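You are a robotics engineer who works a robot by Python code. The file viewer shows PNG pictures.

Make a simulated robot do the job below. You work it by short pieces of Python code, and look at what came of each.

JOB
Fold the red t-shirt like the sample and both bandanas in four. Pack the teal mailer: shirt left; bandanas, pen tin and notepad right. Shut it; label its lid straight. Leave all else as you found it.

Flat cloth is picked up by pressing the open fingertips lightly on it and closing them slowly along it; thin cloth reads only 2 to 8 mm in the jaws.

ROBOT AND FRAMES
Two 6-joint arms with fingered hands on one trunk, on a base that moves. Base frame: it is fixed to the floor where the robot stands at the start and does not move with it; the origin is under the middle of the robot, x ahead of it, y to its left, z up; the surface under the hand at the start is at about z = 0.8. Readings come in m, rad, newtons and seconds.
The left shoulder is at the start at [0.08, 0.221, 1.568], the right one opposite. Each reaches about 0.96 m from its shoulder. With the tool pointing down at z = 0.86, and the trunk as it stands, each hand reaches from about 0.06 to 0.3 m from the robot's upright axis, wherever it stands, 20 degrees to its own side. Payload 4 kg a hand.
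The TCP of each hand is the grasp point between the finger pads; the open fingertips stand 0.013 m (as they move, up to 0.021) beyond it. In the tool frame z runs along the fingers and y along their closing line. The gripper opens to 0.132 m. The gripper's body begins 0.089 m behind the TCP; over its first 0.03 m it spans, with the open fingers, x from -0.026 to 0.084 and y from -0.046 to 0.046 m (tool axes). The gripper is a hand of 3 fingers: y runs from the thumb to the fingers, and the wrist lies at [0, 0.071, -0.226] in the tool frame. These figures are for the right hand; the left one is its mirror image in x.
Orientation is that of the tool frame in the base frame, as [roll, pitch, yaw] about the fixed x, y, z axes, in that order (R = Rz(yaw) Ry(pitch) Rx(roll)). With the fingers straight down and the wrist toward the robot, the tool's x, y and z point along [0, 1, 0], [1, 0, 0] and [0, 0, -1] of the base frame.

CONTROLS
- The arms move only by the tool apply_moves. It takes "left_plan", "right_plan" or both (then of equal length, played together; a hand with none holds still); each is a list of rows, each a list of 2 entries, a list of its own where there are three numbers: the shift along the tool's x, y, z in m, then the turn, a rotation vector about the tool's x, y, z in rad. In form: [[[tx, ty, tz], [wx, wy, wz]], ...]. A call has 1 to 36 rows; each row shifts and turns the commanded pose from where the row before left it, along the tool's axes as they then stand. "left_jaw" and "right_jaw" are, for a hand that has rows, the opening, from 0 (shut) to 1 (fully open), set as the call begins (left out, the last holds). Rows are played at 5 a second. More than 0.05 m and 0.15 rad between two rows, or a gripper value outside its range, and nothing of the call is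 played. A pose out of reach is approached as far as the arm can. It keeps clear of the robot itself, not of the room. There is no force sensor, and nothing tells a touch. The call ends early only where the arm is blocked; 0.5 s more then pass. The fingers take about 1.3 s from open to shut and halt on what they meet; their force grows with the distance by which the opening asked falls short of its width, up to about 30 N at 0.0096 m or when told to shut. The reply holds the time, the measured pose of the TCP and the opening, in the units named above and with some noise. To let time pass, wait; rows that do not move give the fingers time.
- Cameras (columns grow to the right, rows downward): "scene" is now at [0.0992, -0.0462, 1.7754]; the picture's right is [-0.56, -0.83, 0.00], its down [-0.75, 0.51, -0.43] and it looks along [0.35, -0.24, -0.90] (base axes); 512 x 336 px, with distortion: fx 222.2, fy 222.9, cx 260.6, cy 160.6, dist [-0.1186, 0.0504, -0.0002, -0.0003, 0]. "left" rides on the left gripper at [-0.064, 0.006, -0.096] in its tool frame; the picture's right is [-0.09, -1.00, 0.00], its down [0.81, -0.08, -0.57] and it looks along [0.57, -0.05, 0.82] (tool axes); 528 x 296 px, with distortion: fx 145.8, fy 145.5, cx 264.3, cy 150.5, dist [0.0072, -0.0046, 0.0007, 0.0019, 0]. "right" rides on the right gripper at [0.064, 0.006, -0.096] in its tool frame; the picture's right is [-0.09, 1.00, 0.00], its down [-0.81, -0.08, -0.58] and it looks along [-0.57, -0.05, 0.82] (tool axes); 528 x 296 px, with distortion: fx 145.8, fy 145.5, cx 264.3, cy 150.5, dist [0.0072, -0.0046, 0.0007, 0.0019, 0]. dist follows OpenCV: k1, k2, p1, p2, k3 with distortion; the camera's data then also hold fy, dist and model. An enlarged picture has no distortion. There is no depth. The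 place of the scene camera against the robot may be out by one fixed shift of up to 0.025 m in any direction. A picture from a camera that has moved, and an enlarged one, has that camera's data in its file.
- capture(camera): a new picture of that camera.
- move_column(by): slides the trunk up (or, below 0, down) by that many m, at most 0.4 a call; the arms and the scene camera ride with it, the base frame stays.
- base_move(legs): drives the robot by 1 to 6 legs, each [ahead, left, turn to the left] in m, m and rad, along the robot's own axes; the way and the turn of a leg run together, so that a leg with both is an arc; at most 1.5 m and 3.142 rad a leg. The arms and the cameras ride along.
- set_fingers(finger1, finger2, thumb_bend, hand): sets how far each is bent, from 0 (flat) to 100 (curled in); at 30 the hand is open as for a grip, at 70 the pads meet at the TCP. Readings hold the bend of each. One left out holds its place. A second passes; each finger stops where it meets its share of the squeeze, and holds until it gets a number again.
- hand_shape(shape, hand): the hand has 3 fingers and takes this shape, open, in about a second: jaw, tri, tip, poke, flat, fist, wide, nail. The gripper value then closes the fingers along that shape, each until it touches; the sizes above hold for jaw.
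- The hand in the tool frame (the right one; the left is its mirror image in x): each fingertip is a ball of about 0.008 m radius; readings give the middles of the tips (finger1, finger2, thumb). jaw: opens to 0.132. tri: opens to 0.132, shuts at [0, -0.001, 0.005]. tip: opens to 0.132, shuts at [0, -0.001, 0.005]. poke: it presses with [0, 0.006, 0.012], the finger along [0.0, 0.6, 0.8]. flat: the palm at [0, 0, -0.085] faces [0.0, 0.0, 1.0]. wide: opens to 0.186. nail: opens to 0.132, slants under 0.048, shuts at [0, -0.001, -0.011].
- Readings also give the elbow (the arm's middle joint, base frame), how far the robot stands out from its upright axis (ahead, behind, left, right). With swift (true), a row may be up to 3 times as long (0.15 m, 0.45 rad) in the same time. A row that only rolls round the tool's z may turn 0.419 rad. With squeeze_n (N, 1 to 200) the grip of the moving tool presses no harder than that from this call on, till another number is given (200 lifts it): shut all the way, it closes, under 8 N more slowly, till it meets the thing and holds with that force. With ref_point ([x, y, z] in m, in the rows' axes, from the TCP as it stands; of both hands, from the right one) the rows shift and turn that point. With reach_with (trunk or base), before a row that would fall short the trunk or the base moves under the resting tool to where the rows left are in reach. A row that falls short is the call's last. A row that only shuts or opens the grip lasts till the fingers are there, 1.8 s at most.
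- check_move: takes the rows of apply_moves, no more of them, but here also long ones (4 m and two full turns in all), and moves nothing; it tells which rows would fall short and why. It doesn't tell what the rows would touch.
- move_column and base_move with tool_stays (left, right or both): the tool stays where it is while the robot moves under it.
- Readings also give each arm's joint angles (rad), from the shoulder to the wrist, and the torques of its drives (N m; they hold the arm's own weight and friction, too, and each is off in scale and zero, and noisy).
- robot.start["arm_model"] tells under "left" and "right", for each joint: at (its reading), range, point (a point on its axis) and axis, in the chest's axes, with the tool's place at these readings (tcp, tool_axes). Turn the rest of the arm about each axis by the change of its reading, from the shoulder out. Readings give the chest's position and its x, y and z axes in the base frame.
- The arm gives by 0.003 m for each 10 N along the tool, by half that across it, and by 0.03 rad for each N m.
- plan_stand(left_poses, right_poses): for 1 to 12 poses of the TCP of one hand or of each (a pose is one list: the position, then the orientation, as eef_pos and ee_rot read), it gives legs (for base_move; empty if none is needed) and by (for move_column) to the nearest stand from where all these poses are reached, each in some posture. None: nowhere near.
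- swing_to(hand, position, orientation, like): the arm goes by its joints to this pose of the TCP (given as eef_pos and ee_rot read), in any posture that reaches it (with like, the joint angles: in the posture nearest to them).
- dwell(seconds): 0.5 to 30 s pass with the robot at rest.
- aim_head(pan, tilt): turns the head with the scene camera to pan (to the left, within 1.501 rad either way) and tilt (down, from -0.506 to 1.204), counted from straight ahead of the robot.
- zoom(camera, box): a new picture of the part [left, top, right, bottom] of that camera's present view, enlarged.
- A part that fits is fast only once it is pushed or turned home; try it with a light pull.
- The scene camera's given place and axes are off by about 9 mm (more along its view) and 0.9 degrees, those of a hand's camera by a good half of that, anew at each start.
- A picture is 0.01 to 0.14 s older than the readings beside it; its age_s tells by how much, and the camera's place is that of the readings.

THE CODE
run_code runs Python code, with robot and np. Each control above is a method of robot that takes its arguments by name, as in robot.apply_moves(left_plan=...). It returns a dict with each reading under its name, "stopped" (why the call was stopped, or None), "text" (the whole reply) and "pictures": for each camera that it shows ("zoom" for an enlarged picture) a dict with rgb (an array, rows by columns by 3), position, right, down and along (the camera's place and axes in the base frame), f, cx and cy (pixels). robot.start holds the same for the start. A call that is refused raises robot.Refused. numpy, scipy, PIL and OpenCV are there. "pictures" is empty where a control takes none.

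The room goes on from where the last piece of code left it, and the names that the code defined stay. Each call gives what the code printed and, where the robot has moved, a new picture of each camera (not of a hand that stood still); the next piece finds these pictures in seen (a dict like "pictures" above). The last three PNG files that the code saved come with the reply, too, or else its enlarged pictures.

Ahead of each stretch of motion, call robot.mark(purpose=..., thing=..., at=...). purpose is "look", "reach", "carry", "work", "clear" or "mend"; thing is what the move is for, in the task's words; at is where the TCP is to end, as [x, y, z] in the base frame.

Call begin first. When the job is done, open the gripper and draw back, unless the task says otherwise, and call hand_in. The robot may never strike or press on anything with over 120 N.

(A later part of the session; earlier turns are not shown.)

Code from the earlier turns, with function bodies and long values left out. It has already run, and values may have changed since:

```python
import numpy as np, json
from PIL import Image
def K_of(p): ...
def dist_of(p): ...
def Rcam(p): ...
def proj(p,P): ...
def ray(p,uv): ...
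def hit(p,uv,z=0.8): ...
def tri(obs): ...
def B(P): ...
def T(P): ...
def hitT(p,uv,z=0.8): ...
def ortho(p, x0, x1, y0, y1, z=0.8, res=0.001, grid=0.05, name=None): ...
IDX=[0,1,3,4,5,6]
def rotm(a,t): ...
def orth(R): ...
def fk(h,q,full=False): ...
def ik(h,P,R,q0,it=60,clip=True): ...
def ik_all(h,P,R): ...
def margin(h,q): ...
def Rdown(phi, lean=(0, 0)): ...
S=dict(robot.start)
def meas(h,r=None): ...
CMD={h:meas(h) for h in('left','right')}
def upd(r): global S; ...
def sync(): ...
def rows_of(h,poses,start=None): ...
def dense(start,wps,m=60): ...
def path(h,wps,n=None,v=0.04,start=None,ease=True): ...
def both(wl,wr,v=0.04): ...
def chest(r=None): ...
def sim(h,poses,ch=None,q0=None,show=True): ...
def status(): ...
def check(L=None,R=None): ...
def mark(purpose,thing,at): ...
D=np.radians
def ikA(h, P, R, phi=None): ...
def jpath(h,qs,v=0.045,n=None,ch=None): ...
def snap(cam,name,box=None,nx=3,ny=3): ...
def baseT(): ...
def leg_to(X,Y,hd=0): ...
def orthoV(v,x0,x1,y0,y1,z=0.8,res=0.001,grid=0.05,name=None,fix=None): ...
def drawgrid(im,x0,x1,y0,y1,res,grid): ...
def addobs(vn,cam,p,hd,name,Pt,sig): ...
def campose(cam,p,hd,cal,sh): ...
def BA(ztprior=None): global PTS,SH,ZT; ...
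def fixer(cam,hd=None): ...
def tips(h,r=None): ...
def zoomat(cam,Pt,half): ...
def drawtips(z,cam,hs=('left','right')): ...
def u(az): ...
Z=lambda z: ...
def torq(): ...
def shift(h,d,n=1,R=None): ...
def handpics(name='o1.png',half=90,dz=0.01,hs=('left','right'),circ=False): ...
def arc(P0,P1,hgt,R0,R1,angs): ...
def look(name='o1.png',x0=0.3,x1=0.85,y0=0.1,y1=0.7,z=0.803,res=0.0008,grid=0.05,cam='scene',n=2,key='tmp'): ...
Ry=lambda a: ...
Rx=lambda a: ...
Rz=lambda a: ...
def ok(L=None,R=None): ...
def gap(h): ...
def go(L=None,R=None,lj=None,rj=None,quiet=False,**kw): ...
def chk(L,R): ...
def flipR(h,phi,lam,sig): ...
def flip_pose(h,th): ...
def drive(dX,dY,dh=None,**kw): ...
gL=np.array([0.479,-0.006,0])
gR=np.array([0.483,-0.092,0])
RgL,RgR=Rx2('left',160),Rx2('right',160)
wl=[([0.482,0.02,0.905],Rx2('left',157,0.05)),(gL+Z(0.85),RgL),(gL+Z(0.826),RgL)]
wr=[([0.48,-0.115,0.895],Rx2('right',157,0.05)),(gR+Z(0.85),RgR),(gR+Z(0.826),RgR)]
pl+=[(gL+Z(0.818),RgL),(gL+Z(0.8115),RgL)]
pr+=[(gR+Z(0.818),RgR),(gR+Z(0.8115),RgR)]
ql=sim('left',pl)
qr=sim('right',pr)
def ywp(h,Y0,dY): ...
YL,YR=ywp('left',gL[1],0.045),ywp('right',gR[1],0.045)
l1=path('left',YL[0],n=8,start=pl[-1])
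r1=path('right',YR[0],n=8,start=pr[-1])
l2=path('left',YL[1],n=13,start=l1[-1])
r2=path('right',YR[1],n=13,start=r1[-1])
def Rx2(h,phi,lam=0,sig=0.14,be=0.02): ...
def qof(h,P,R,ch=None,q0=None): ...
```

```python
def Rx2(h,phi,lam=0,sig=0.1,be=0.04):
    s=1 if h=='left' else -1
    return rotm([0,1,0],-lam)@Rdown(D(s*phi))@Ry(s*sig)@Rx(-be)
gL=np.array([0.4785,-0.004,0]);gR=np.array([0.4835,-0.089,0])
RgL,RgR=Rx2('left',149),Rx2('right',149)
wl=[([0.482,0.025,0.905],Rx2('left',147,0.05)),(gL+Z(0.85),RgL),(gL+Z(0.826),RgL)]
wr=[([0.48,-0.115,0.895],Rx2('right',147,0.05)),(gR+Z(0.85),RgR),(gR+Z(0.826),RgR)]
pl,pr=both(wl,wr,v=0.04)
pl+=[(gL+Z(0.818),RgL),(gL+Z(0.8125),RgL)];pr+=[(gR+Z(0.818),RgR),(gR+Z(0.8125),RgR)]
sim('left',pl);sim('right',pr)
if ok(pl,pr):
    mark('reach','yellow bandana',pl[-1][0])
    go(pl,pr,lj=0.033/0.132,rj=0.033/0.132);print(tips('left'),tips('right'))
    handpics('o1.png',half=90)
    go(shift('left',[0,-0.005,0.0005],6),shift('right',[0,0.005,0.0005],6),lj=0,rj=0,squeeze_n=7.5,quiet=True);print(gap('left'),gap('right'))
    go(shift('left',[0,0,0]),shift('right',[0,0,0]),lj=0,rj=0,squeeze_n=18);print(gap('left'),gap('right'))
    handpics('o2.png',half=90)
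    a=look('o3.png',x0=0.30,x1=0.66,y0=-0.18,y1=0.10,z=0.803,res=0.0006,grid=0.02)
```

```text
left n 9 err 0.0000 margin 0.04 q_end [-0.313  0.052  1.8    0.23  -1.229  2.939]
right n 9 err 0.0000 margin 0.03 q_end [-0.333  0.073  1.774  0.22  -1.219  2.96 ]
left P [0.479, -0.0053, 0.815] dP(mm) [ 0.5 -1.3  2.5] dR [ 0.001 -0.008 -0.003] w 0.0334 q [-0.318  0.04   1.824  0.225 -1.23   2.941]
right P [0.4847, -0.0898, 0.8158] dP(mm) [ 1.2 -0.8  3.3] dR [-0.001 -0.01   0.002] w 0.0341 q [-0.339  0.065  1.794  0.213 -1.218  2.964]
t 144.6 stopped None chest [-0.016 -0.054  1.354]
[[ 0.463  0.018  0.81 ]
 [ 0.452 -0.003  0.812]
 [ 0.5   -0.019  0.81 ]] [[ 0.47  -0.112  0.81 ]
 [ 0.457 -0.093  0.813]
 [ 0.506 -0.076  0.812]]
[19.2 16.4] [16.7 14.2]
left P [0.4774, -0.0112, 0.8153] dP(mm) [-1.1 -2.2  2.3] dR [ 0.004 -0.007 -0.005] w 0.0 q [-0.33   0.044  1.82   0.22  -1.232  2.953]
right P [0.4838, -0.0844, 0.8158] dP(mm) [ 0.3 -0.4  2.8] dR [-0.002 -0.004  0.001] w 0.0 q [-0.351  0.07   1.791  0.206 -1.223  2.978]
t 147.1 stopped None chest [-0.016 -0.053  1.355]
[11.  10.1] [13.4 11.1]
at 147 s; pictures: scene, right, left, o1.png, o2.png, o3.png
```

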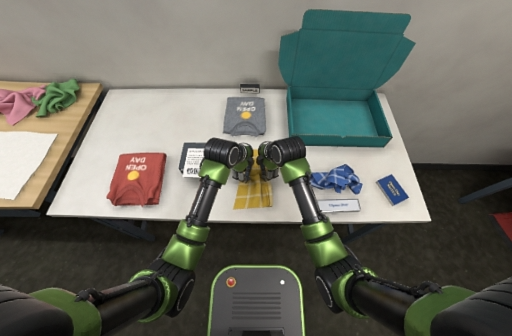

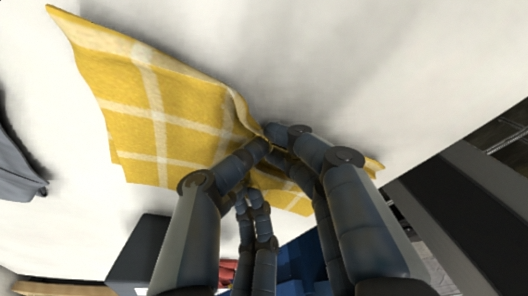

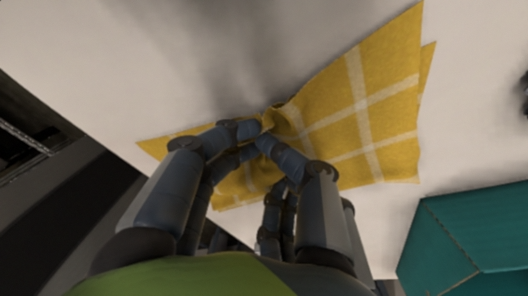

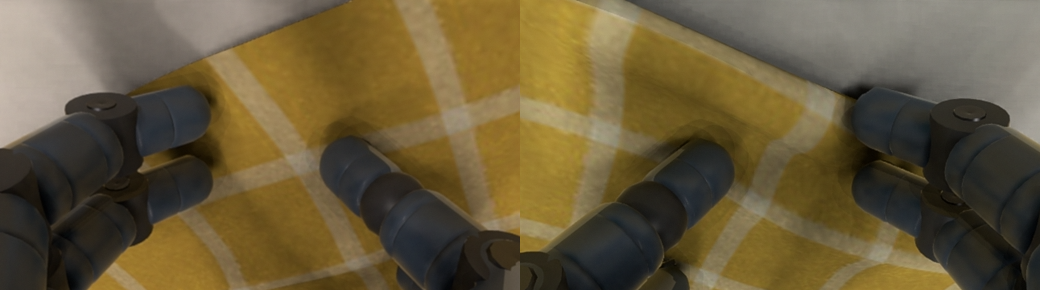

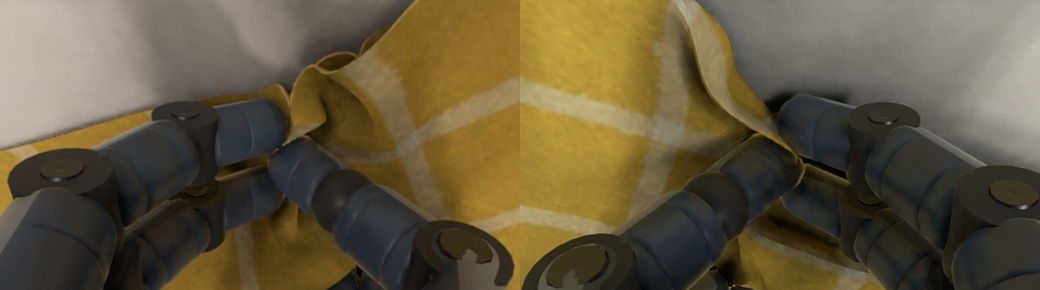

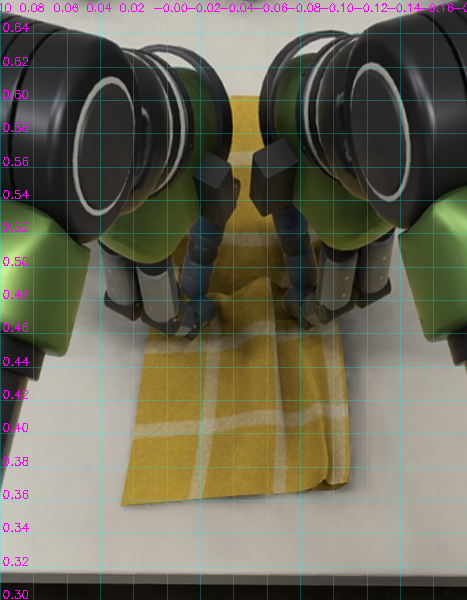

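```python
YL0,YR0=CMD['left'][0][1],CMD['right'][0][1]
def mkw(h,Y0,dY,W):return [([x,Y0+dY*k,z],Rx2(h,ph,lam,sg)) for x,k,z,lam,ph,sg in W]
l1=path('left',mkw('left',YL0,0.05,[(0.475,0.2,0.865,0,146,0.15),(0.45,0.75,0.935,0.08,144,0.17),(0.43,1,0.955,0.1,143,0.17)]),n=8)
r1=path('right',mkw('right',YR0,0.047,[(0.478,0.2,0.865,0,144,0.15),(0.45,0.75,0.935,0.08,137,0.17),(0.43,1,0.955,0.1,133,0.17)]),n=8)
W2=lambda ph:[(0.46,1,0.925,0.08,ph[0],0.17),(0.505,1,0.913,-0.05,ph[1],0.17),(0.56,1,0.872,-0.3,ph[2],0.16),(0.612,1,0.832,-0.52,ph[3],0.15)]
l2=path('left',mkw('left',YL0,0.05,W2([144,146,148,150])),n=13,start=l1[-1]);r2=path('right',mkw('right',YR0,0.047,W2([135,139,145,150])),n=13,start=r1[-1])
sim('left',l1+l2);sim('right',r1+r2)
if ok(l1+l2,r1+r2):
    mark('work','yellow bandana',l1[-1][0])
    go(l1,r1);print(gap('left'),gap('right'))
    z=zoomat('scene',np.array([0.43,0.0,0.87]),60)
    z=zoomat('left',np.array([0.43,0.0,0.87]),120)
    z=zoomat('right',np.array([0.43,0.0,0.87]),120)
```

```text
left n 21 err 0.0000 margin 0.06 q_end [-0.108  0.833  0.596  0.422 -1.381  2.82 ]
right n 21 err 0.0048 margin 0.01 q_end [-0.269  1.072  0.12   0.451 -1.094  2.865]
left P [0.4289, 0.0389, 0.9565] dP(mm) [-1.1 -2.1  1.5] dR [ 0.002  0.002 -0.002] w 0.0 q [-0.188  0.007  2.292  0.386 -1.641  2.875]
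right P [0.4267, -0.0384, 0.9557] dP(mm) [-3.3 -1.4  0.7] dR [ 0.001 -0.003  0.002] w 0.0 q [-0.466  0.117  2.162  0.307 -1.6    2.932]
t 149.9 stopped None chest [-0.014 -0.054  1.353]
[10.6 10.1] [13.4 11.1]
at 150 s; pictures: scene, right, left, 500_zoom.png, 502_zoom.png, 504_zoom.png
```

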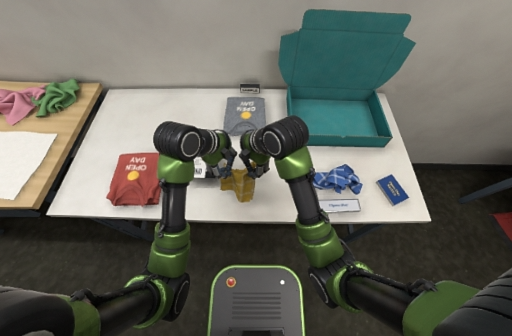

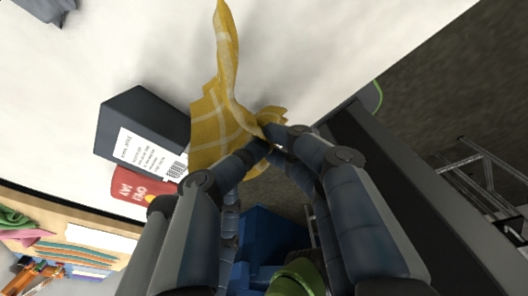

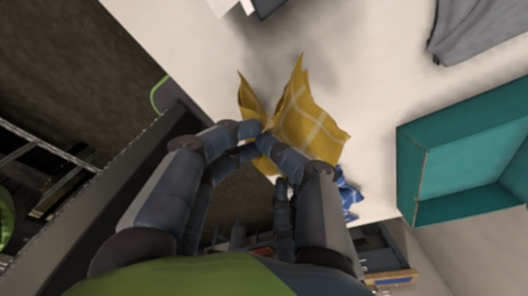

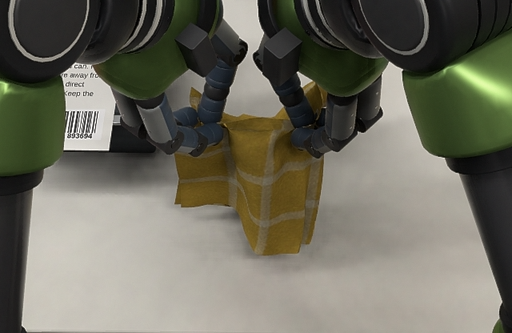

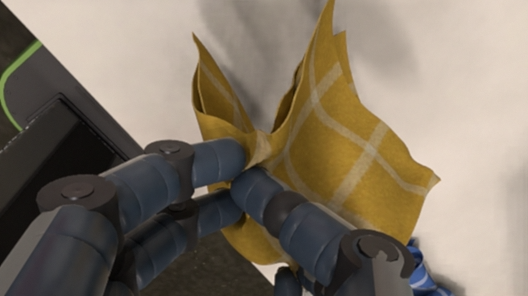

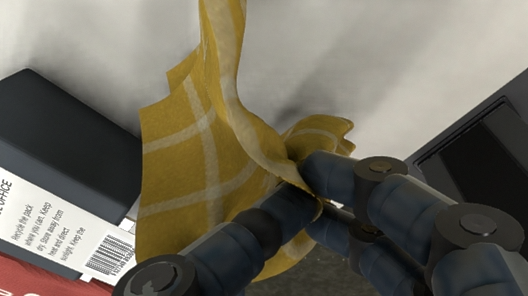

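```python
Wl=[(0.395,1,0.945,0.08,140,0.17),(0.40,1,0.925,0.05,141,0.17),(0.45,1.04,0.912,0.0,144,0.17),(0.515,1.08,0.903,-0.1,147,0.17),(0.565,1.08,0.868,-0.28,150,0.16),(0.610,1.08,0.832,-0.44,152,0.15)]
Wr=[(0.395,1,0.945,0.08,130,0.17),(0.40,1,0.925,0.05,131,0.17),(0.45,0.96,0.912,0.0,137,0.17),(0.515,0.92,0.903,-0.1,143,0.17),(0.565,0.92,0.868,-0.28,148,0.16),(0.612,0.92,0.832,-0.44,151,0.15)]
l2=path('left',mkw('left',YL0,0.05,Wl),n=17);r2=path('right',mkw('right',YR0,0.047,Wr),n=17)
sim('left',l2);sim('right',r2)
if ok(l2,r2):
    mark('work','yellow bandana',l2[-1][0])
    go(l2,r2);print(gap('left'),gap('right'))
    a=look('o1.png',x0=0.40,x1=0.70,y0=-0.12,y1=0.14,z=0.803,res=0.0006,grid=0.02)
    handpics('o2.png',half=170)
```

```text
left n 17 err 0.0000 margin 0.09 q_end [-0.107  0.701  0.867  0.391 -1.423  2.873]
right n 17 err 0.0097 margin 0.00 q_end [-0.273  0.818  0.65   0.386 -1.27   2.977]
right hand would fall short: row 13 (row 13: joint 6 at its end (1 is at the shoulder); short by 0.017 m and 0.07 rad; another posture of the arm reaches the last pose; with reach_with the robot looks for a place from which the rows are in reach)
left fingertips at the last pose, as now bent (base frame): [[0.533, -0.298, 0.826], [0.514, -0.31, 0.833], [0.529, -0.314, 0.826]]
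right fingertips at the last pose, as now bent (base frame): [[0.473, -0.389, 0.825], [0.478, -0.366, 0.832], [0.486, -0.379, 0.825]]
at 150 s; pictures: scene
```

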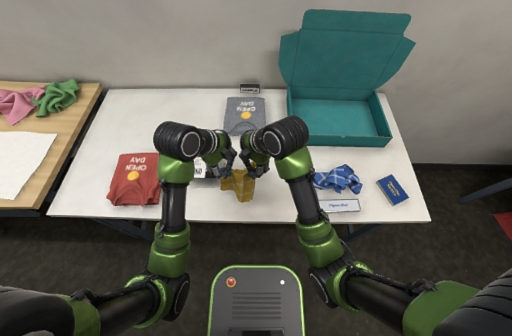

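```python
Wr=[(0.395,1,0.945,0.08,130,0.17),(0.40,1,0.925,0.05,130,0.17),(0.45,0.96,0.912,0.0,135,0.17),(0.515,0.92,0.903,-0.1,141,0.17),(0.565,0.92,0.868,-0.28,145,0.16),(0.612,0.92,0.832,-0.44,150,0.15)]
r2=path('right',mkw('right',YR0,0.047,Wr),n=17)
sim('right',r2)
if ok(l2,r2):
    mark('work','yellow bandana',l2[-1][0])
    go(l2,r2);print(gap('left'),gap('right'))
    a=look('o1.png',x0=0.40,x1=0.70,y0=-0.12,y1=0.14,z=0.803,res=0.0006,grid=0.02)
    handpics('o2.png',half=170)
```

```text
right n 17 err 0.0000 margin 0.02 q_end [-0.272  0.823  0.638  0.398 -1.27   2.956]
left P [0.6089, 0.0441, 0.8307] dP(mm) [-1.1 -0.9 -1.3] dR [0.001 0.001 0.004] w 0.0 q [-0.106  0.677  0.916  0.389 -1.442  2.883]
right P [0.6101, -0.0431, 0.8309] dP(mm) [-1.9 -2.3 -1.1] dR [0.003 0.003 0.003] w 0.0 q [-0.274  0.794  0.7    0.396 -1.299  2.969]
t 154.4 stopped None chest [-0.012 -0.053  1.353]
[10.6  9.4] [13.4 10.5]
at 155 s; pictures: scene, right, left, o1.png, o2.png
```

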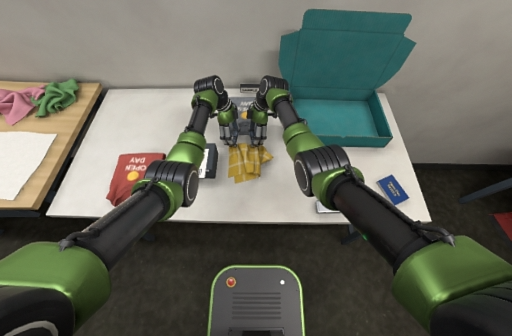

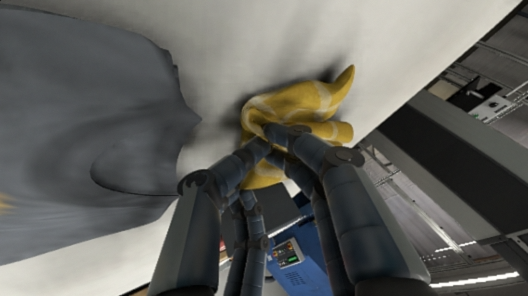

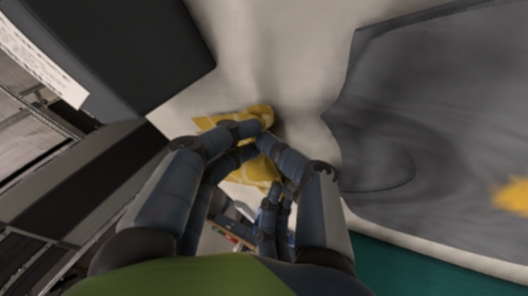

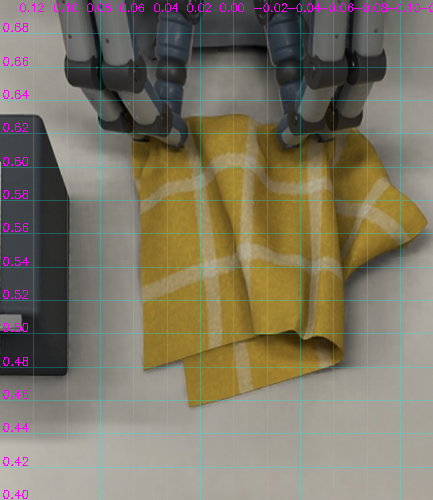

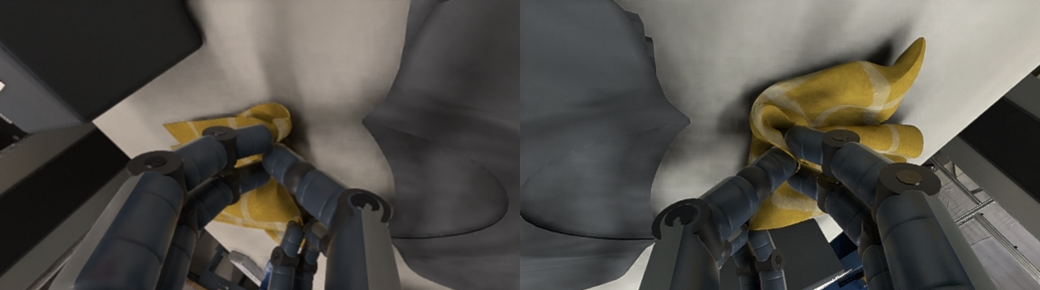

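```python
PL,RL=CMD['left'];PR,RR=CMD['right']
wl=[(PL+[0.004,0.008,0.015],RL),(PL+[-0.005,0.03,0.06],Rx2('left',145,-0.25,0.15)),([0.57,0.14,0.945],Rx2('left',130,0.1,0.1))]
wr=[(PR+[0.002,-0.008,0.015],RR),(PR+[-0.01,-0.03,0.06],Rx2('right',143,-0.25,0.15)),([0.54,-0.18,0.94],Rx2('right',125,0.1,0.1))]
pl,pr=both(wl,wr,v=0.045)
pl=[(PL+[0,0.002,0.002],RL)]+pl;pr=[(PR+[0,-0.002,0.002],RR)]+pr
sim('left',pl);sim('right',pr)
if ok(pl,pr):
    mark('clear','yellow bandana',pl[-1][0])
    go(pl,pr,lj=0.018/0.132,rj=0.018/0.132)
    a=look('o1.png',x0=0.40,x1=0.70,y0=-0.16,y1=0.14,z=0.803,res=0.0005,grid=0.02)
    ims=[zoomat(h,np.array([0.55,-0.01,0.81]),85)['rgb'][:290,:520] for h in('left','right')];Image.fromarray(np.hstack(ims)).save('o2.png')
```

```text
left n 8 err 0.0000 margin 0.13 q_end [ 0.068  0.331  1.83   0.58  -1.678  2.414]
right n 8 err 0.0000 margin 0.03 q_end [-0.063  0.266  1.909  0.554 -1.672  2.451]
left P [0.5685, 0.1383, 0.9466] dP(mm) [-1.5 -1.7  1.6] dR [ 0.003 -0.001 -0.001] w 0.0191 q [ 0.068  0.326  1.845  0.578 -1.684  2.417]
right P [0.5376, -0.1848, 0.9388] dP(mm) [-2.4 -4.8 -1.2] dR [ 0.003 -0.002 -0.004] w 0.0176 q [-0.059  0.255  1.925  0.553 -1.674  2.45 ]
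t 157.6 stopped None chest [-0.015 -0.054  1.354]
at 158 s; pictures: scene, right, left, o1.png, o2.png
```

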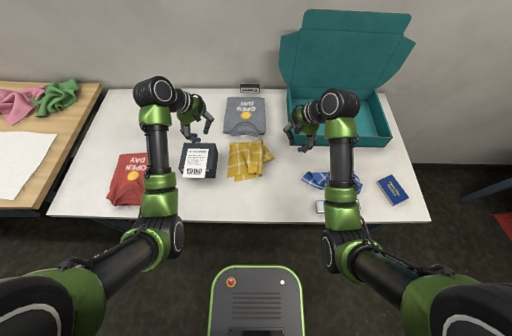

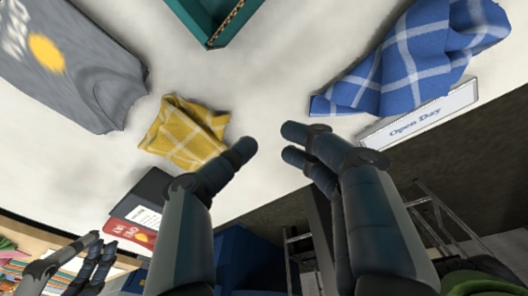

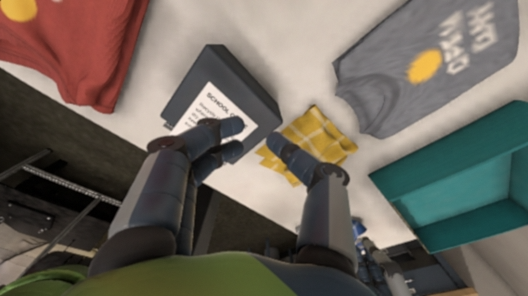

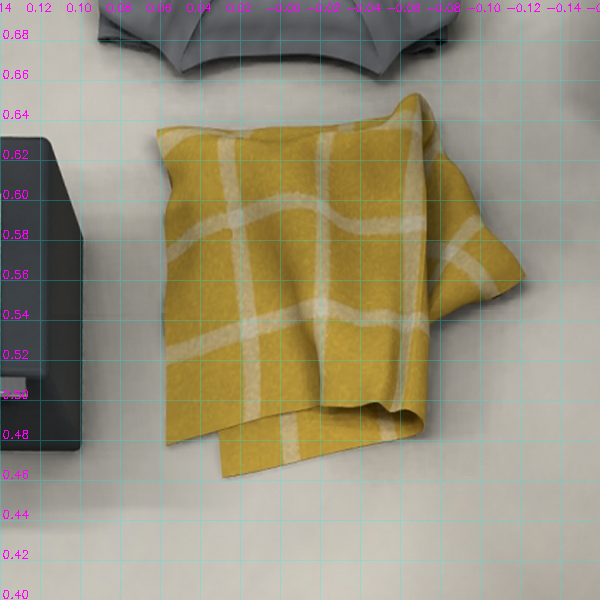

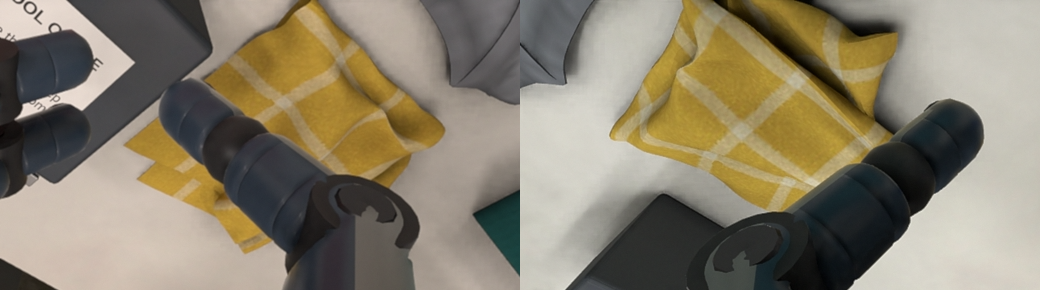

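```python
mark('mend','yellow bandana',[0.503,0.042,0.83])
upd(robot.move_column(by=0.10));sync()
RgR=Rdown(D(-28))@Rx(-0.04)
g=np.array([0.5025,0.0415,0])
wr=[([0.51,-0.06,0.94],Rdown(D(-70),(0.2,0.1))),(g+[0,-0.01,0.86],Rdown(D(-36),(0.06,0.02))),(g+Z(0.827),RgR)]
wl=[([0.47,0.27,0.96],Rx2('left',130,0.1,0.1))]
pl,pr=both(wl,wr,v=0.045)
sim('left',pl);sim('right',pr)
if ok(pl,pr):
    go(pl,pr,lj=0.03/0.132,rj=0.028/0.132);print(tips('right'))
    a=look('o1.png',cam='right',x0=0.44,x1=0.62,y0=-0.06,y1=0.10,z=0.801,res=0.0003,grid=0.02)
    z=zoomat('right',np.array([0.52,0.04,0.80]),90);Image.fromarray(z['rgb']).save('o2.png')
```

```text
left n 14 err 0.0000 margin 0.29 q_end [ 0.42   0.083  1.897  0.704 -1.721  2.056]
right n 14 err 0.0000 margin 0.23 q_end [-0.522  0.61   0.738  0.552 -1.712  0.987]
left P [0.4699, 0.2705, 0.9608] dP(mm) [-0.1  0.5  0.8] dR [ 0.    -0.003  0.001] w 0.03 q [ 0.426  0.079  1.908  0.709 -1.726  2.056]
right P [0.5017, 0.0418, 0.8291] dP(mm) [-0.8  0.3  2.1] dR [ 0.    -0.002  0.004] w 0.0272 q [-0.529  0.593  0.777  0.552 -1.726  1.   ]
t 162.9 stopped None chest [-0.015 -0.053  1.454]
[[0.527 0.042 0.826]
 [0.515 0.021 0.825]
 [0.481 0.053 0.824]]
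at 163 s; pictures: scene, right, left, o1.png, o2.png
```

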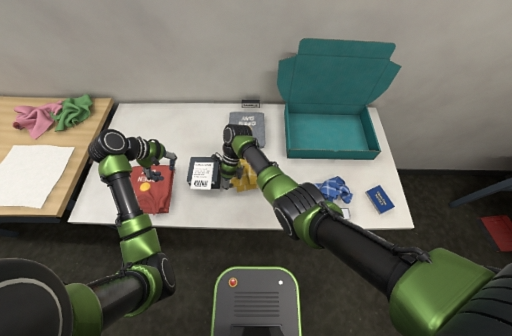

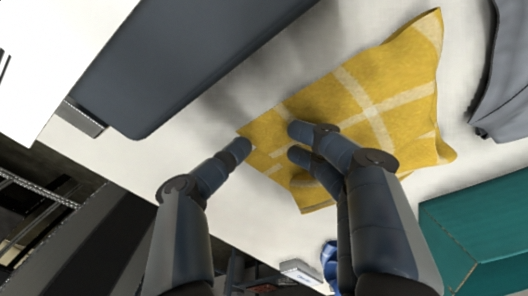

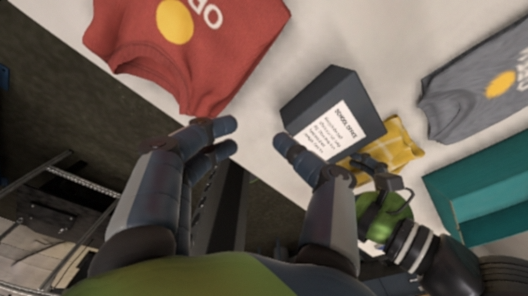

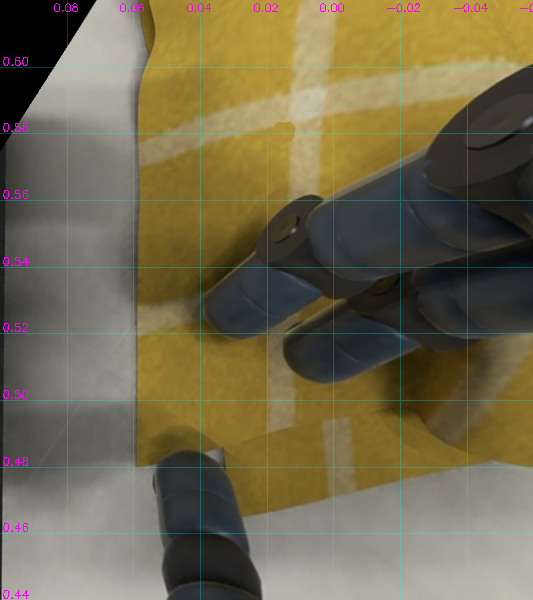

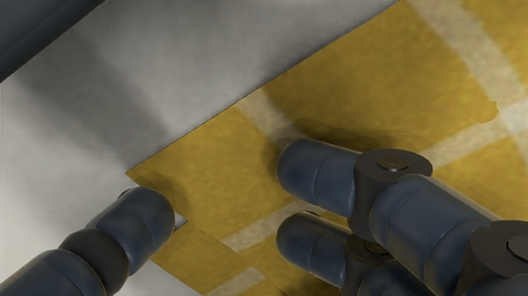

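```python
def pinch(hs,mv=None,n=5,firm=18):
    mv=mv or {}
    a={('L' if h=='left' else 'R'):shift(h,np.array(mv.get(h,[0,0,0]))+Z(0.0007),n) for h in hs}
    j={('lj' if h=='left' else 'rj'):0 for h in hs}
    go(**a,**j,squeeze_n=7.5,quiet=True);print('slow',[gap(h) for h in hs])
    a={('L' if h=='left' else 'R'):shift(h,[0,0,0]) for h in hs}
    go(**a,**j,squeeze_n=firm,quiet=True);print('firm',[gap(h) for h in hs])
go(None,shift('right',[0.005,0.0015,-0.0165],2));print(tips('right'))
pinch(['right'],{'right':0.008*u(-28)},n=4)
z=zoomat('right',meas('right')[0],80)
P0=CMD['right'][0]
go(None,path('right',[(P0+[-0.002,-0.008,0.02],CMD['right'][1]),(P0+[-0.005,-0.04,0.06],Rdown(D(-45),(0.05,0.08)))],v=0.025));print(gap('right'))
z=zoomat('right',meas('right')[0]-Z(0.03),130)
```

```text
left P [0.4681, 0.2705, 0.9608] dP(mm) [-1.9  0.5  0.8] dR [ 0.    -0.003  0.001] w 0.03 q [ 0.426  0.08   1.906  0.707 -1.726  2.054]
right P [0.5079, 0.0451, 0.8147] dP(mm) [0.4 2.1 4.2] dR [0.004 0.003 0.002] w 0.0281 q [-0.524  0.658  0.616  0.55  -1.649  0.946]
t 163.7 stopped None chest [-0.016 -0.052  1.454]
[[0.534 0.045 0.811]
 [0.521 0.024 0.811]
 [0.489 0.056 0.81 ]]
slow [array([15.1, 16.3])]
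firm [array([4.4, 4.5])]
left P [0.4702, 0.2702, 0.9612] dP(mm) [0.2 0.2 1.2] dR [ 0.    -0.003  0.001] w 0.03 q [ 0.426  0.08   1.908  0.707 -1.726  2.056]
right P [0.5093, -0.0016, 0.8729] dP(mm) [-0.3 -0.9  1.7] dR [-0.    -0.005  0.004] w 0.0 q [-0.401  0.394  1.216  0.705 -1.782  1.239]
t 167.7 stopped None chest [-0.013 -0.052  1.454]
[6.7 6.7]
at 168 s; pictures: scene, right, 550_zoom.png, 553_zoom.png
```

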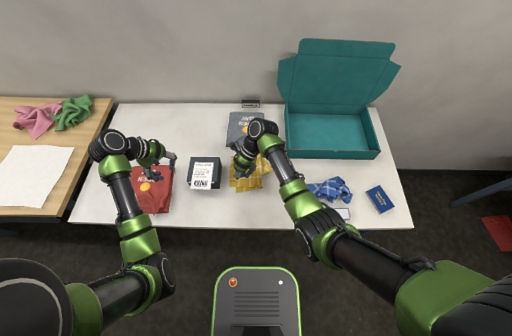

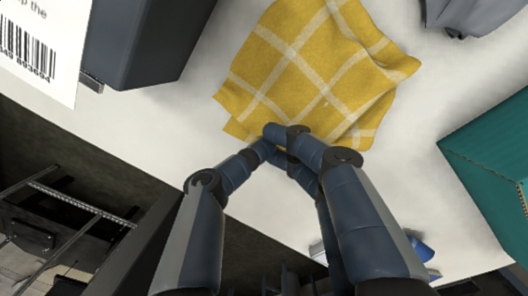

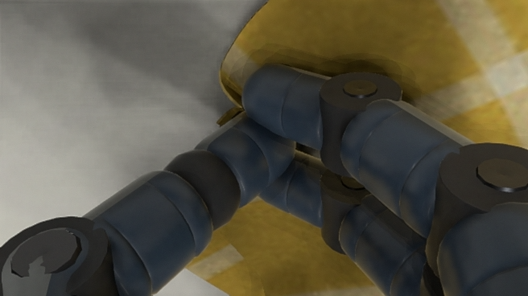

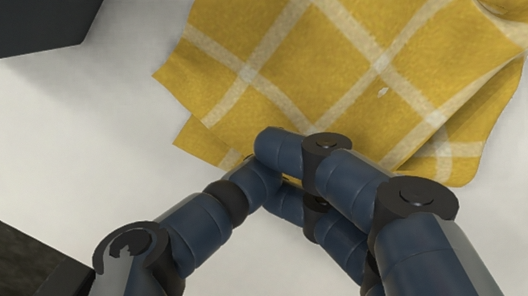

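```python
a=look('o1.png',cam='right',x0=0.44,x1=0.68,y0=-0.14,y1=0.10,z=0.802,res=0.0004,grid=0.02)
```

```text
at 171 s; pictures: o1.png
```

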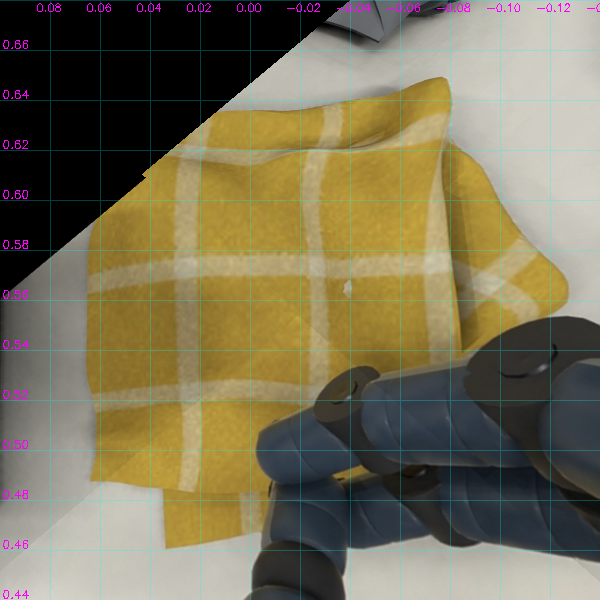

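```python
RgR=Rdown(D(-30))@Rx(-0.03)
g=np.array([0.498,0.054,0])+0.029*u(-30)
pr=path('right',[(g+[-0.002,-0.008,0.845],RgR),(g+Z(0.822),RgR),(g+Z(0.811),RgR)],v=0.025)
mark('mend','yellow bandana',pr[-1][0])
go(None,pr,rj=0.042/0.132,squeeze_n=18);print(tips('right'))
z=zoomat('right',meas('right')[0]-Z(0.01),90)
pinch(['right'],{'right':0.006*u(-30)},n=7)
z=zoomat('right',meas('right')[0],80)
```

```text
left P [0.47, 0.2709, 0.9625] dP(mm) [0.  0.9 2.5] dR [ 0.    -0.003  0.001] w 0.03 q [ 0.426  0.079  1.906  0.707 -1.726  2.054]
right P [0.5244, 0.0399, 0.8156] dP(mm) [1.3 0.4 4.6] dR [ 0.002 -0.003  0.004] w 0.0422 q [-0.501  0.75   0.443  0.557 -1.58   0.915]
t 172.4 stopped None chest [-0.017 -0.053  1.454]
[[0.555 0.036 0.812]
 [0.543 0.015 0.812]
 [0.5   0.055 0.811]]
slow [array([20.9, 18.7])]
firm [array([11.6, 12.7])]
at 176 s; pictures: scene, right, 563_zoom.png, 567_zoom.png
```

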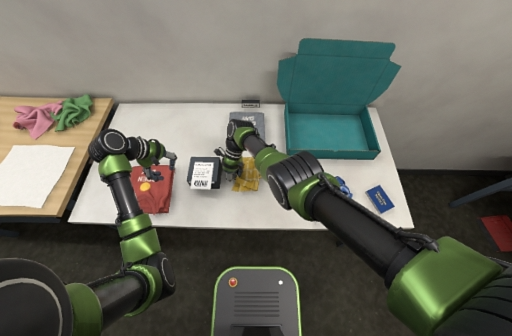

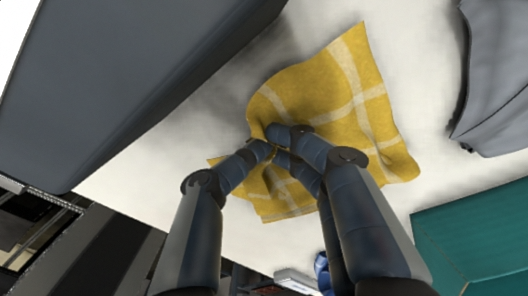

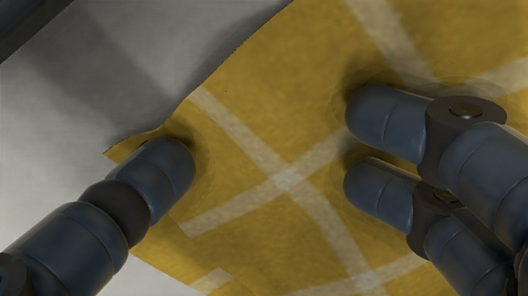

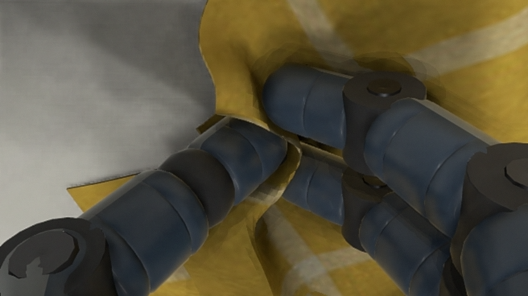

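```python
P0,R0=CMD['right']
wr=[(P0+[0,-0.005,0.03],R0),([0.52,-0.03,0.93],Rdown(D(-52),(0.2,0.1))),([0.50,-0.08,1.05],Rdown(D(-70),(0.6,0.2))),([0.48,-0.10,1.175],Rdown(D(-80),(0.95,0.25)))]
pr=path('right',wr,v=0.04)
print(sim('right',pr)[:,5])
if ok(None,pr):
    mark('mend','yellow bandana',pr[-1][0])
    go(None,pr);print(gap('right'))
    z=zoomat('scene',np.array([0.48,-0.10,0.98]),110)
    z=zoomat('left',np.array([0.48,-0.10,0.92]),130)
```

```text
right n 13 err 0.0000 margin 0.08 q_end [-0.212 -0.124  2.489  0.749 -1.394  1.49 ]
[-1.655 -1.767 -1.801 -1.804 -1.79  -1.758 -1.713 -1.66  -1.599 -1.538 -1.478 -1.422 -1.394]
left P [0.471, 0.2696, 0.9612] dP(mm) [ 1.  -0.4  1.2] dR [ 0.    -0.003  0.001] w 0.03 q [ 0.424  0.082  1.904  0.707 -1.726  2.056]
right P [0.478, -0.1014, 1.1788] dP(mm) [-2.  -1.4  3.8] dR [-0.004 -0.005  0.002] w 0.0 q [-0.222 -0.127  2.51   0.738 -1.403  1.497]
t 178.9 stopped None chest [-0.015 -0.053  1.453]
[10.2  9.5]
at 179 s; pictures: scene, right, 572_zoom.png, 574_zoom.png
```

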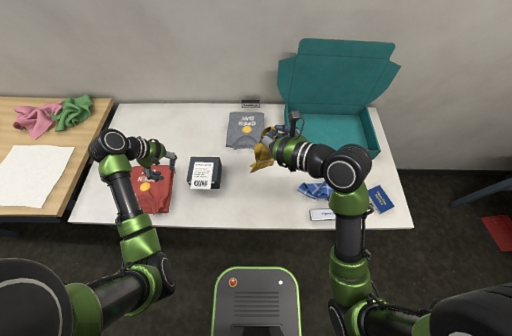

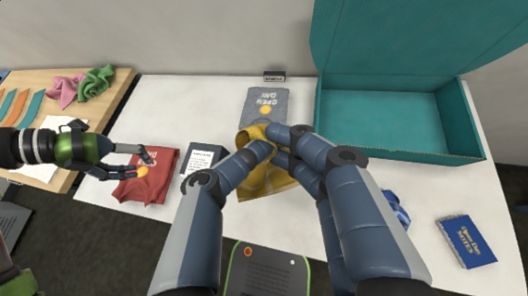

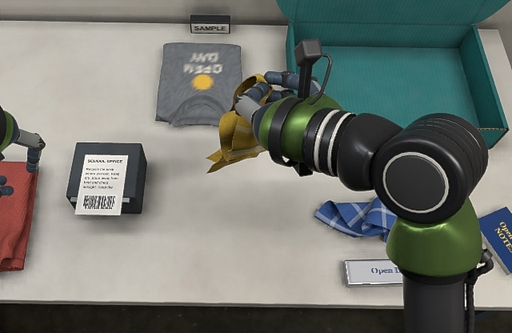

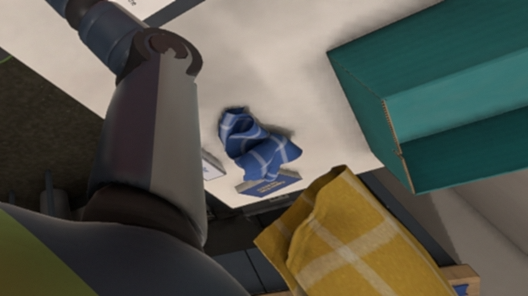

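```python
Z1=zoomat('scene',np.array([0.48,-0.08,1.0]),42)
Z2=zoomat('right',np.array([0.48,-0.08,1.0]),70)
Z3=robot.zoom(camera='left',box=[330,200,500,296])['pictures']['zoom']
```

```text
at 181 s; pictures: 577_zoom.png, 579_zoom.png, 580_zoom.png
```

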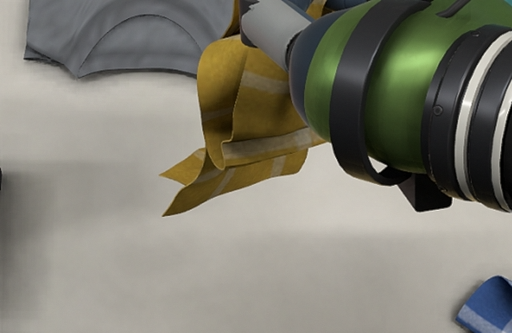

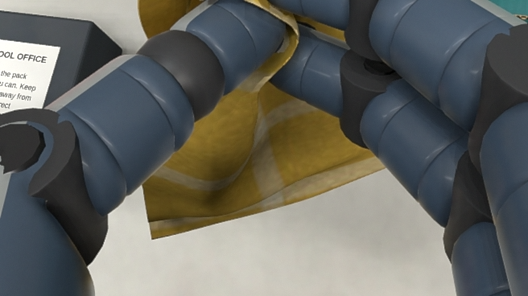

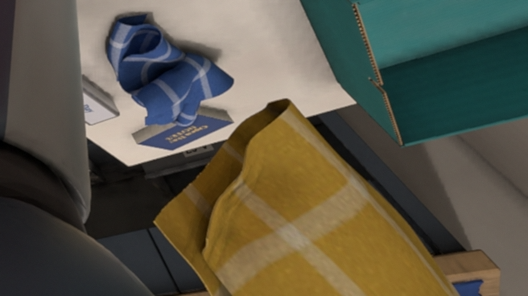

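```python
def triT(*o):
    X,e=tri([(fixer(c)(z),uv) for c,z,uv in o]);print(np.round(T(X),4),e);return T(X)
triT(('scene',Z1,(163,216)),('right',Z2,(152,239)))
triT(('scene',Z1,(163,216)),('left',Z3,(154,222)))
triT(('scene',Z1,(160,175)),('left',Z3,(243,175)))
triT(('scene',Z1,(160,175)),('left',Z3,(154,222)))
f=fixer('left')(Z3)
for uv in((154,222),(287,100),(243,175),(430,260)):
    d=T(ray(f,uv)[0]);o=T(f['position']);print(uv,o+d*(-0.08-o[1])/d[1])
```

```text
[ 0.432 -0.033  1.028] [array([9.6, 5.6]), array([-10.1,  -7.5])]
[ 0.45  -0.027  0.999] [array([-0.1,  0.2]), array([0.3, 0.1])]
[ 0.492 -0.025  0.985] [array([  2.7, -15.1]), array([-23.3,  -5.9])]
[ 0.46  -0.022  1.005] [array([-5.5, 18.7]), array([26.2,  8.9])]
(154, 222) [ 0.438 -0.08   0.989]
(287, 100) [ 0.54 -0.08  0.95]
(243, 175) [ 0.496 -0.08   0.977]
(430, 260) [ 0.541 -0.08   1.021]
at 181 s; pictures: none, as the robot has not moved
```

```python
def Rside(h,az,pitch=0,roll=0):
    # fingers point along azimuth az (deg), pitched down by pitch (deg); closing line level, camera on top; roll about the fingers (deg)
    s=1 if h=='left' else -1
    return Rz(D(az))@rotm([0,1,0],-(np.pi/2-D(pitch)))@Rdown(D(s*90))@Rz(D(roll))
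wl=[([0.41,0.17,1.0],flipR('left',105,0.65,0.25)),([0.345,0.05,1.06],Rside('left',-42,12))]
pl=path('left',wl,v=0.045);sim('left',pl)
if ok(pl,None):
    mark('mend','yellow bandana',pl[-1][0])
    go(pl,None,lj=0.05/0.132)
    Z3=zoomat('left',np.array([0.48,-0.08,1.03]),150)
    Z1=zoomat('scene',np.array([0.48,-0.08,1.0]),42)
```

```text
left n 15 err 0.0000 margin 0.11 q_end [ 0.445 -0.534  2.204  1.433 -1.899  0.188]
left hand would fall short: row 9, 10, 11, 12, 13, 14, 15 (row 9: the arm would meet the robot's body; short by 0.017 m and 0.122 rad; the last pose is in reach with the trunk moved by -0.6 m; with reach_with the robot looks for a place from which the rows are in reach)
left fingertips at the last pose, as now bent (base frame): [[0.336, -0.155, 1.072], [0.335, -0.15, 1.048], [0.29, -0.163, 1.06]]
at 181 s; pictures: scene
```

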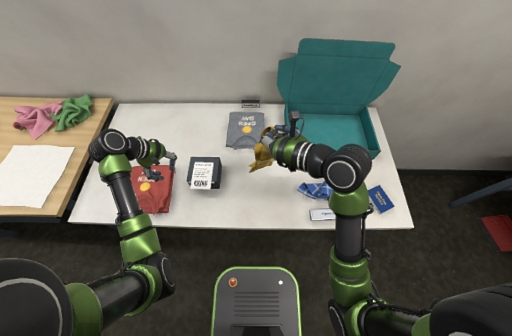

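```python
drive(-0.17,0.0,tool_stays='right');sync();status()
wl=[([0.31,0.17,1.01],flipR('left',105,0.65,0.25)),([0.345,0.05,1.06],Rside('left',-42,12))]
pl=path('left',wl,v=0.045);sim('left',pl)
if ok(pl,None):
    go(pl,None,lj=0.05/0.132)
    Z3=zoomat('left',np.array([0.48,-0.08,1.03]),150)
    Z1=zoomat('scene',np.array([0.48,-0.08,1.03]),42)
```

```text
base [-0.183 -0.052 -0.004] None
left P [0.3011, 0.269, 0.9608] dP(mm) [0. 0. 0.] dR [0. 0. 0.] w 0.03 q [ 0.426  0.08   1.906  0.707 -1.726  2.056]
right P [0.478, -0.101, 1.1784] dP(mm) [0. 0. 0.] dR [0. 0. 0.] w 0.0 q [-0.134  0.271  2.018  0.819 -1.381  1.384]
t 184.7 stopped None chest [-0.185 -0.053  1.453]
left n 15 err 0.0000 margin 0.30 q_end [ 0.234 -0.089  1.86   1.432 -1.705  0.318]
left P [0.3442, 0.0484, 1.0594] dP(mm) [-0.8 -1.6 -0.6] dR [ 0.001  0.001 -0.003] w 0.05 q [ 0.243 -0.103  1.876  1.435 -1.717  0.318]
right P [0.4783, -0.1011, 1.1783] dP(mm) [ 0.3 -0.1 -0.1] dR [0. 0. 0.] w 0.0 q [-0.134  0.271  2.019  0.819 -1.381  1.386]
t 188.5 stopped None chest [-0.184 -0.053  1.454]
at 188 s; pictures: scene, left, 587_zoom.png, 589_zoom.png
```

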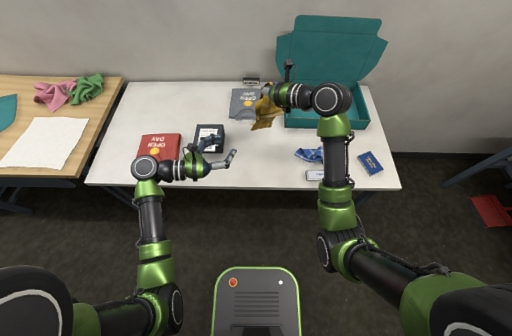

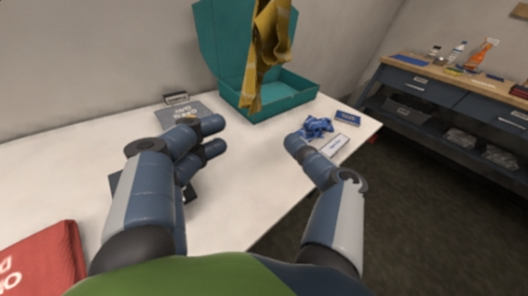

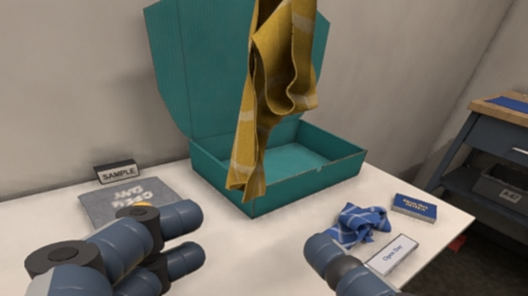

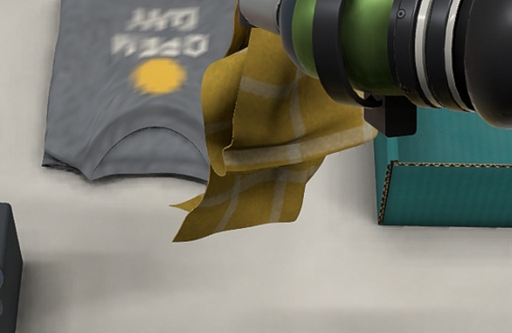

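```python
Z3=robot.zoom(camera='left',box=[170,0,370,125])['pictures']['zoom']
Image.fromarray(Z3['rgb']).resize((Z3['rgb'].shape[1]*2,Z3['rgb'].shape[0]*2),Image.LANCZOS).save('o1.png')
Z4=robot.zoom(camera='left',box=[215,60,315,120])['pictures']['zoom'];Image.fromarray(Z4['rgb']).save('o2.png')
Z5=zoomat('right',meas('right')[0],70);Image.fromarray(Z5['rgb']).save('o3.png')
```

```text
at 188 s; pictures: o1.png, o2.png, o3.png
```

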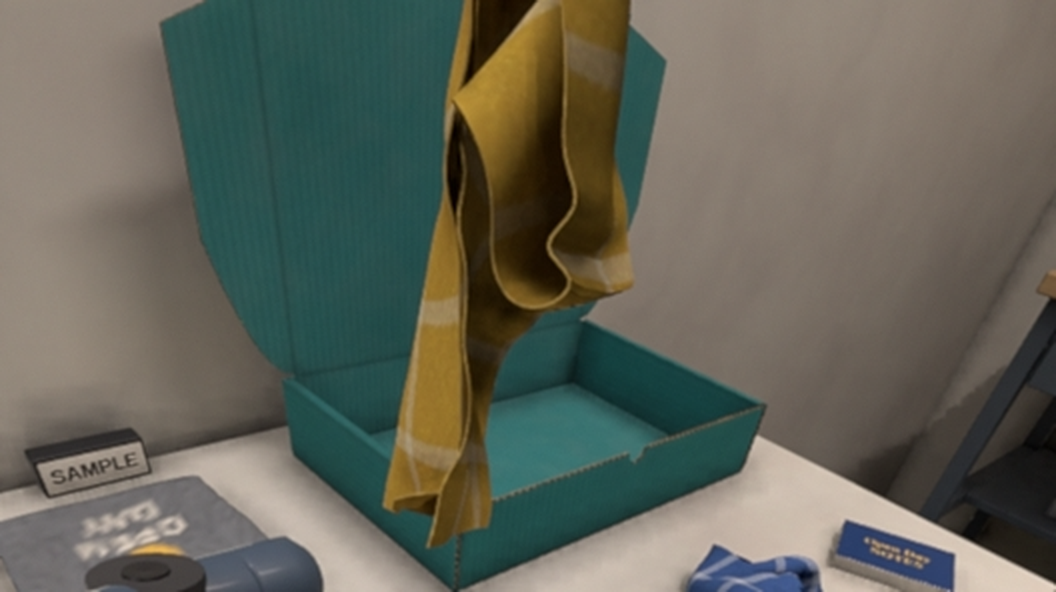

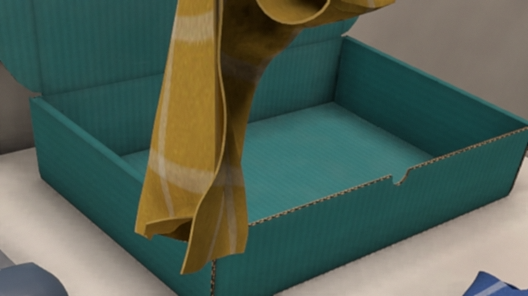

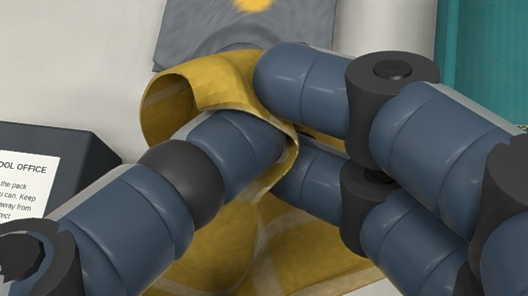

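```python
c1=triT(('scene',Z1,(173,241)),('left',Z4,(183,273)))
c2=triT(('scene',Z1,(168,206)),('left',Z4,(135,233)))
nr=triT(('scene',Z1,(224,143)),('left',Z3,(227,50)))
e1=triT(('scene',Z1,(297,221)),('left',Z4,(247,251)))
Z6=zoomat('scene',c1+[0.01,-0.02,0.02],20)
```

```text
[ 0.454 -0.028  0.999] [array([-0.2, -0.6]), array([0.7, 0.7])]
[ 0.477 -0.024  1.003] [array([-0.6, -1.2]), array([1.7, 1.6])]
[ 0.447 -0.047  1.115] [array([-21.9, -26.9]), array([29.3, 27.5])]
[ 0.506 -0.107  0.953] [array([-0.2, -0.7]), array([0.7, 0.8])]
at 188 s; pictures: 596_zoom.png
```

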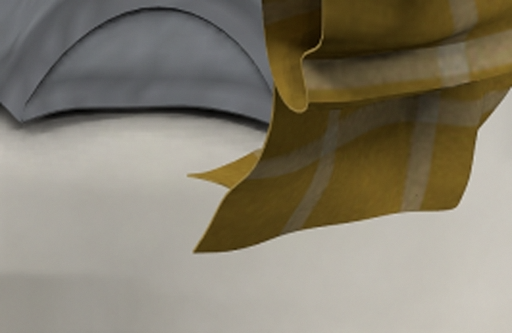

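```python
Rg=Rside('left',-54,5);zt_,yt_=Rg[:,2],Rg[:,1]
g=np.array([0.462,-0.044,1.008])-0.009*yt_
pre=g-0.04*zt_
pl=path('left',[(g-0.075*zt_+Z(0.008),Rg),(pre,Rg)],v=0.035);sim('left',pl)
if ok(pl,None):
    go(pl,None,lj=0.024/0.132);print(tips('left'))
    Z4=zoomat('left',c1,60);Z6=zoomat('scene',c1,24)
    Image.fromarray(drawtips(Z4,'left',('left',))).save('o1.png');Image.fromarray(drawtips(Z6,'scene',('left',))).save('o2.png')
```

```text
left n 5 err 0.0000 margin 0.23 q_end [ 0.079  0.248  1.233  1.488 -1.715 -0.043]
left P [0.4298, -0.0178, 1.0114] dP(mm) [-1.5 -0.7 -0.1] dR [-0.001 -0.003 -0.002] w 0.0234 q [ 0.082  0.234  1.255  1.492 -1.719 -0.042]
right P [0.4793, -0.1019, 1.1773] dP(mm) [ 1.3 -0.9 -1.1] dR [0. 0. 0.] w 0.0 q [-0.134  0.269  2.021  0.819 -1.381  1.386]
t 190.0 stopped None chest [-0.183 -0.053  1.454]
[[ 0.45  -0.011  1.023]
 [ 0.448 -0.01   0.999]
 [ 0.415 -0.033  1.012]]
at 190 s; pictures: scene, left, o1.png, o2.png
```

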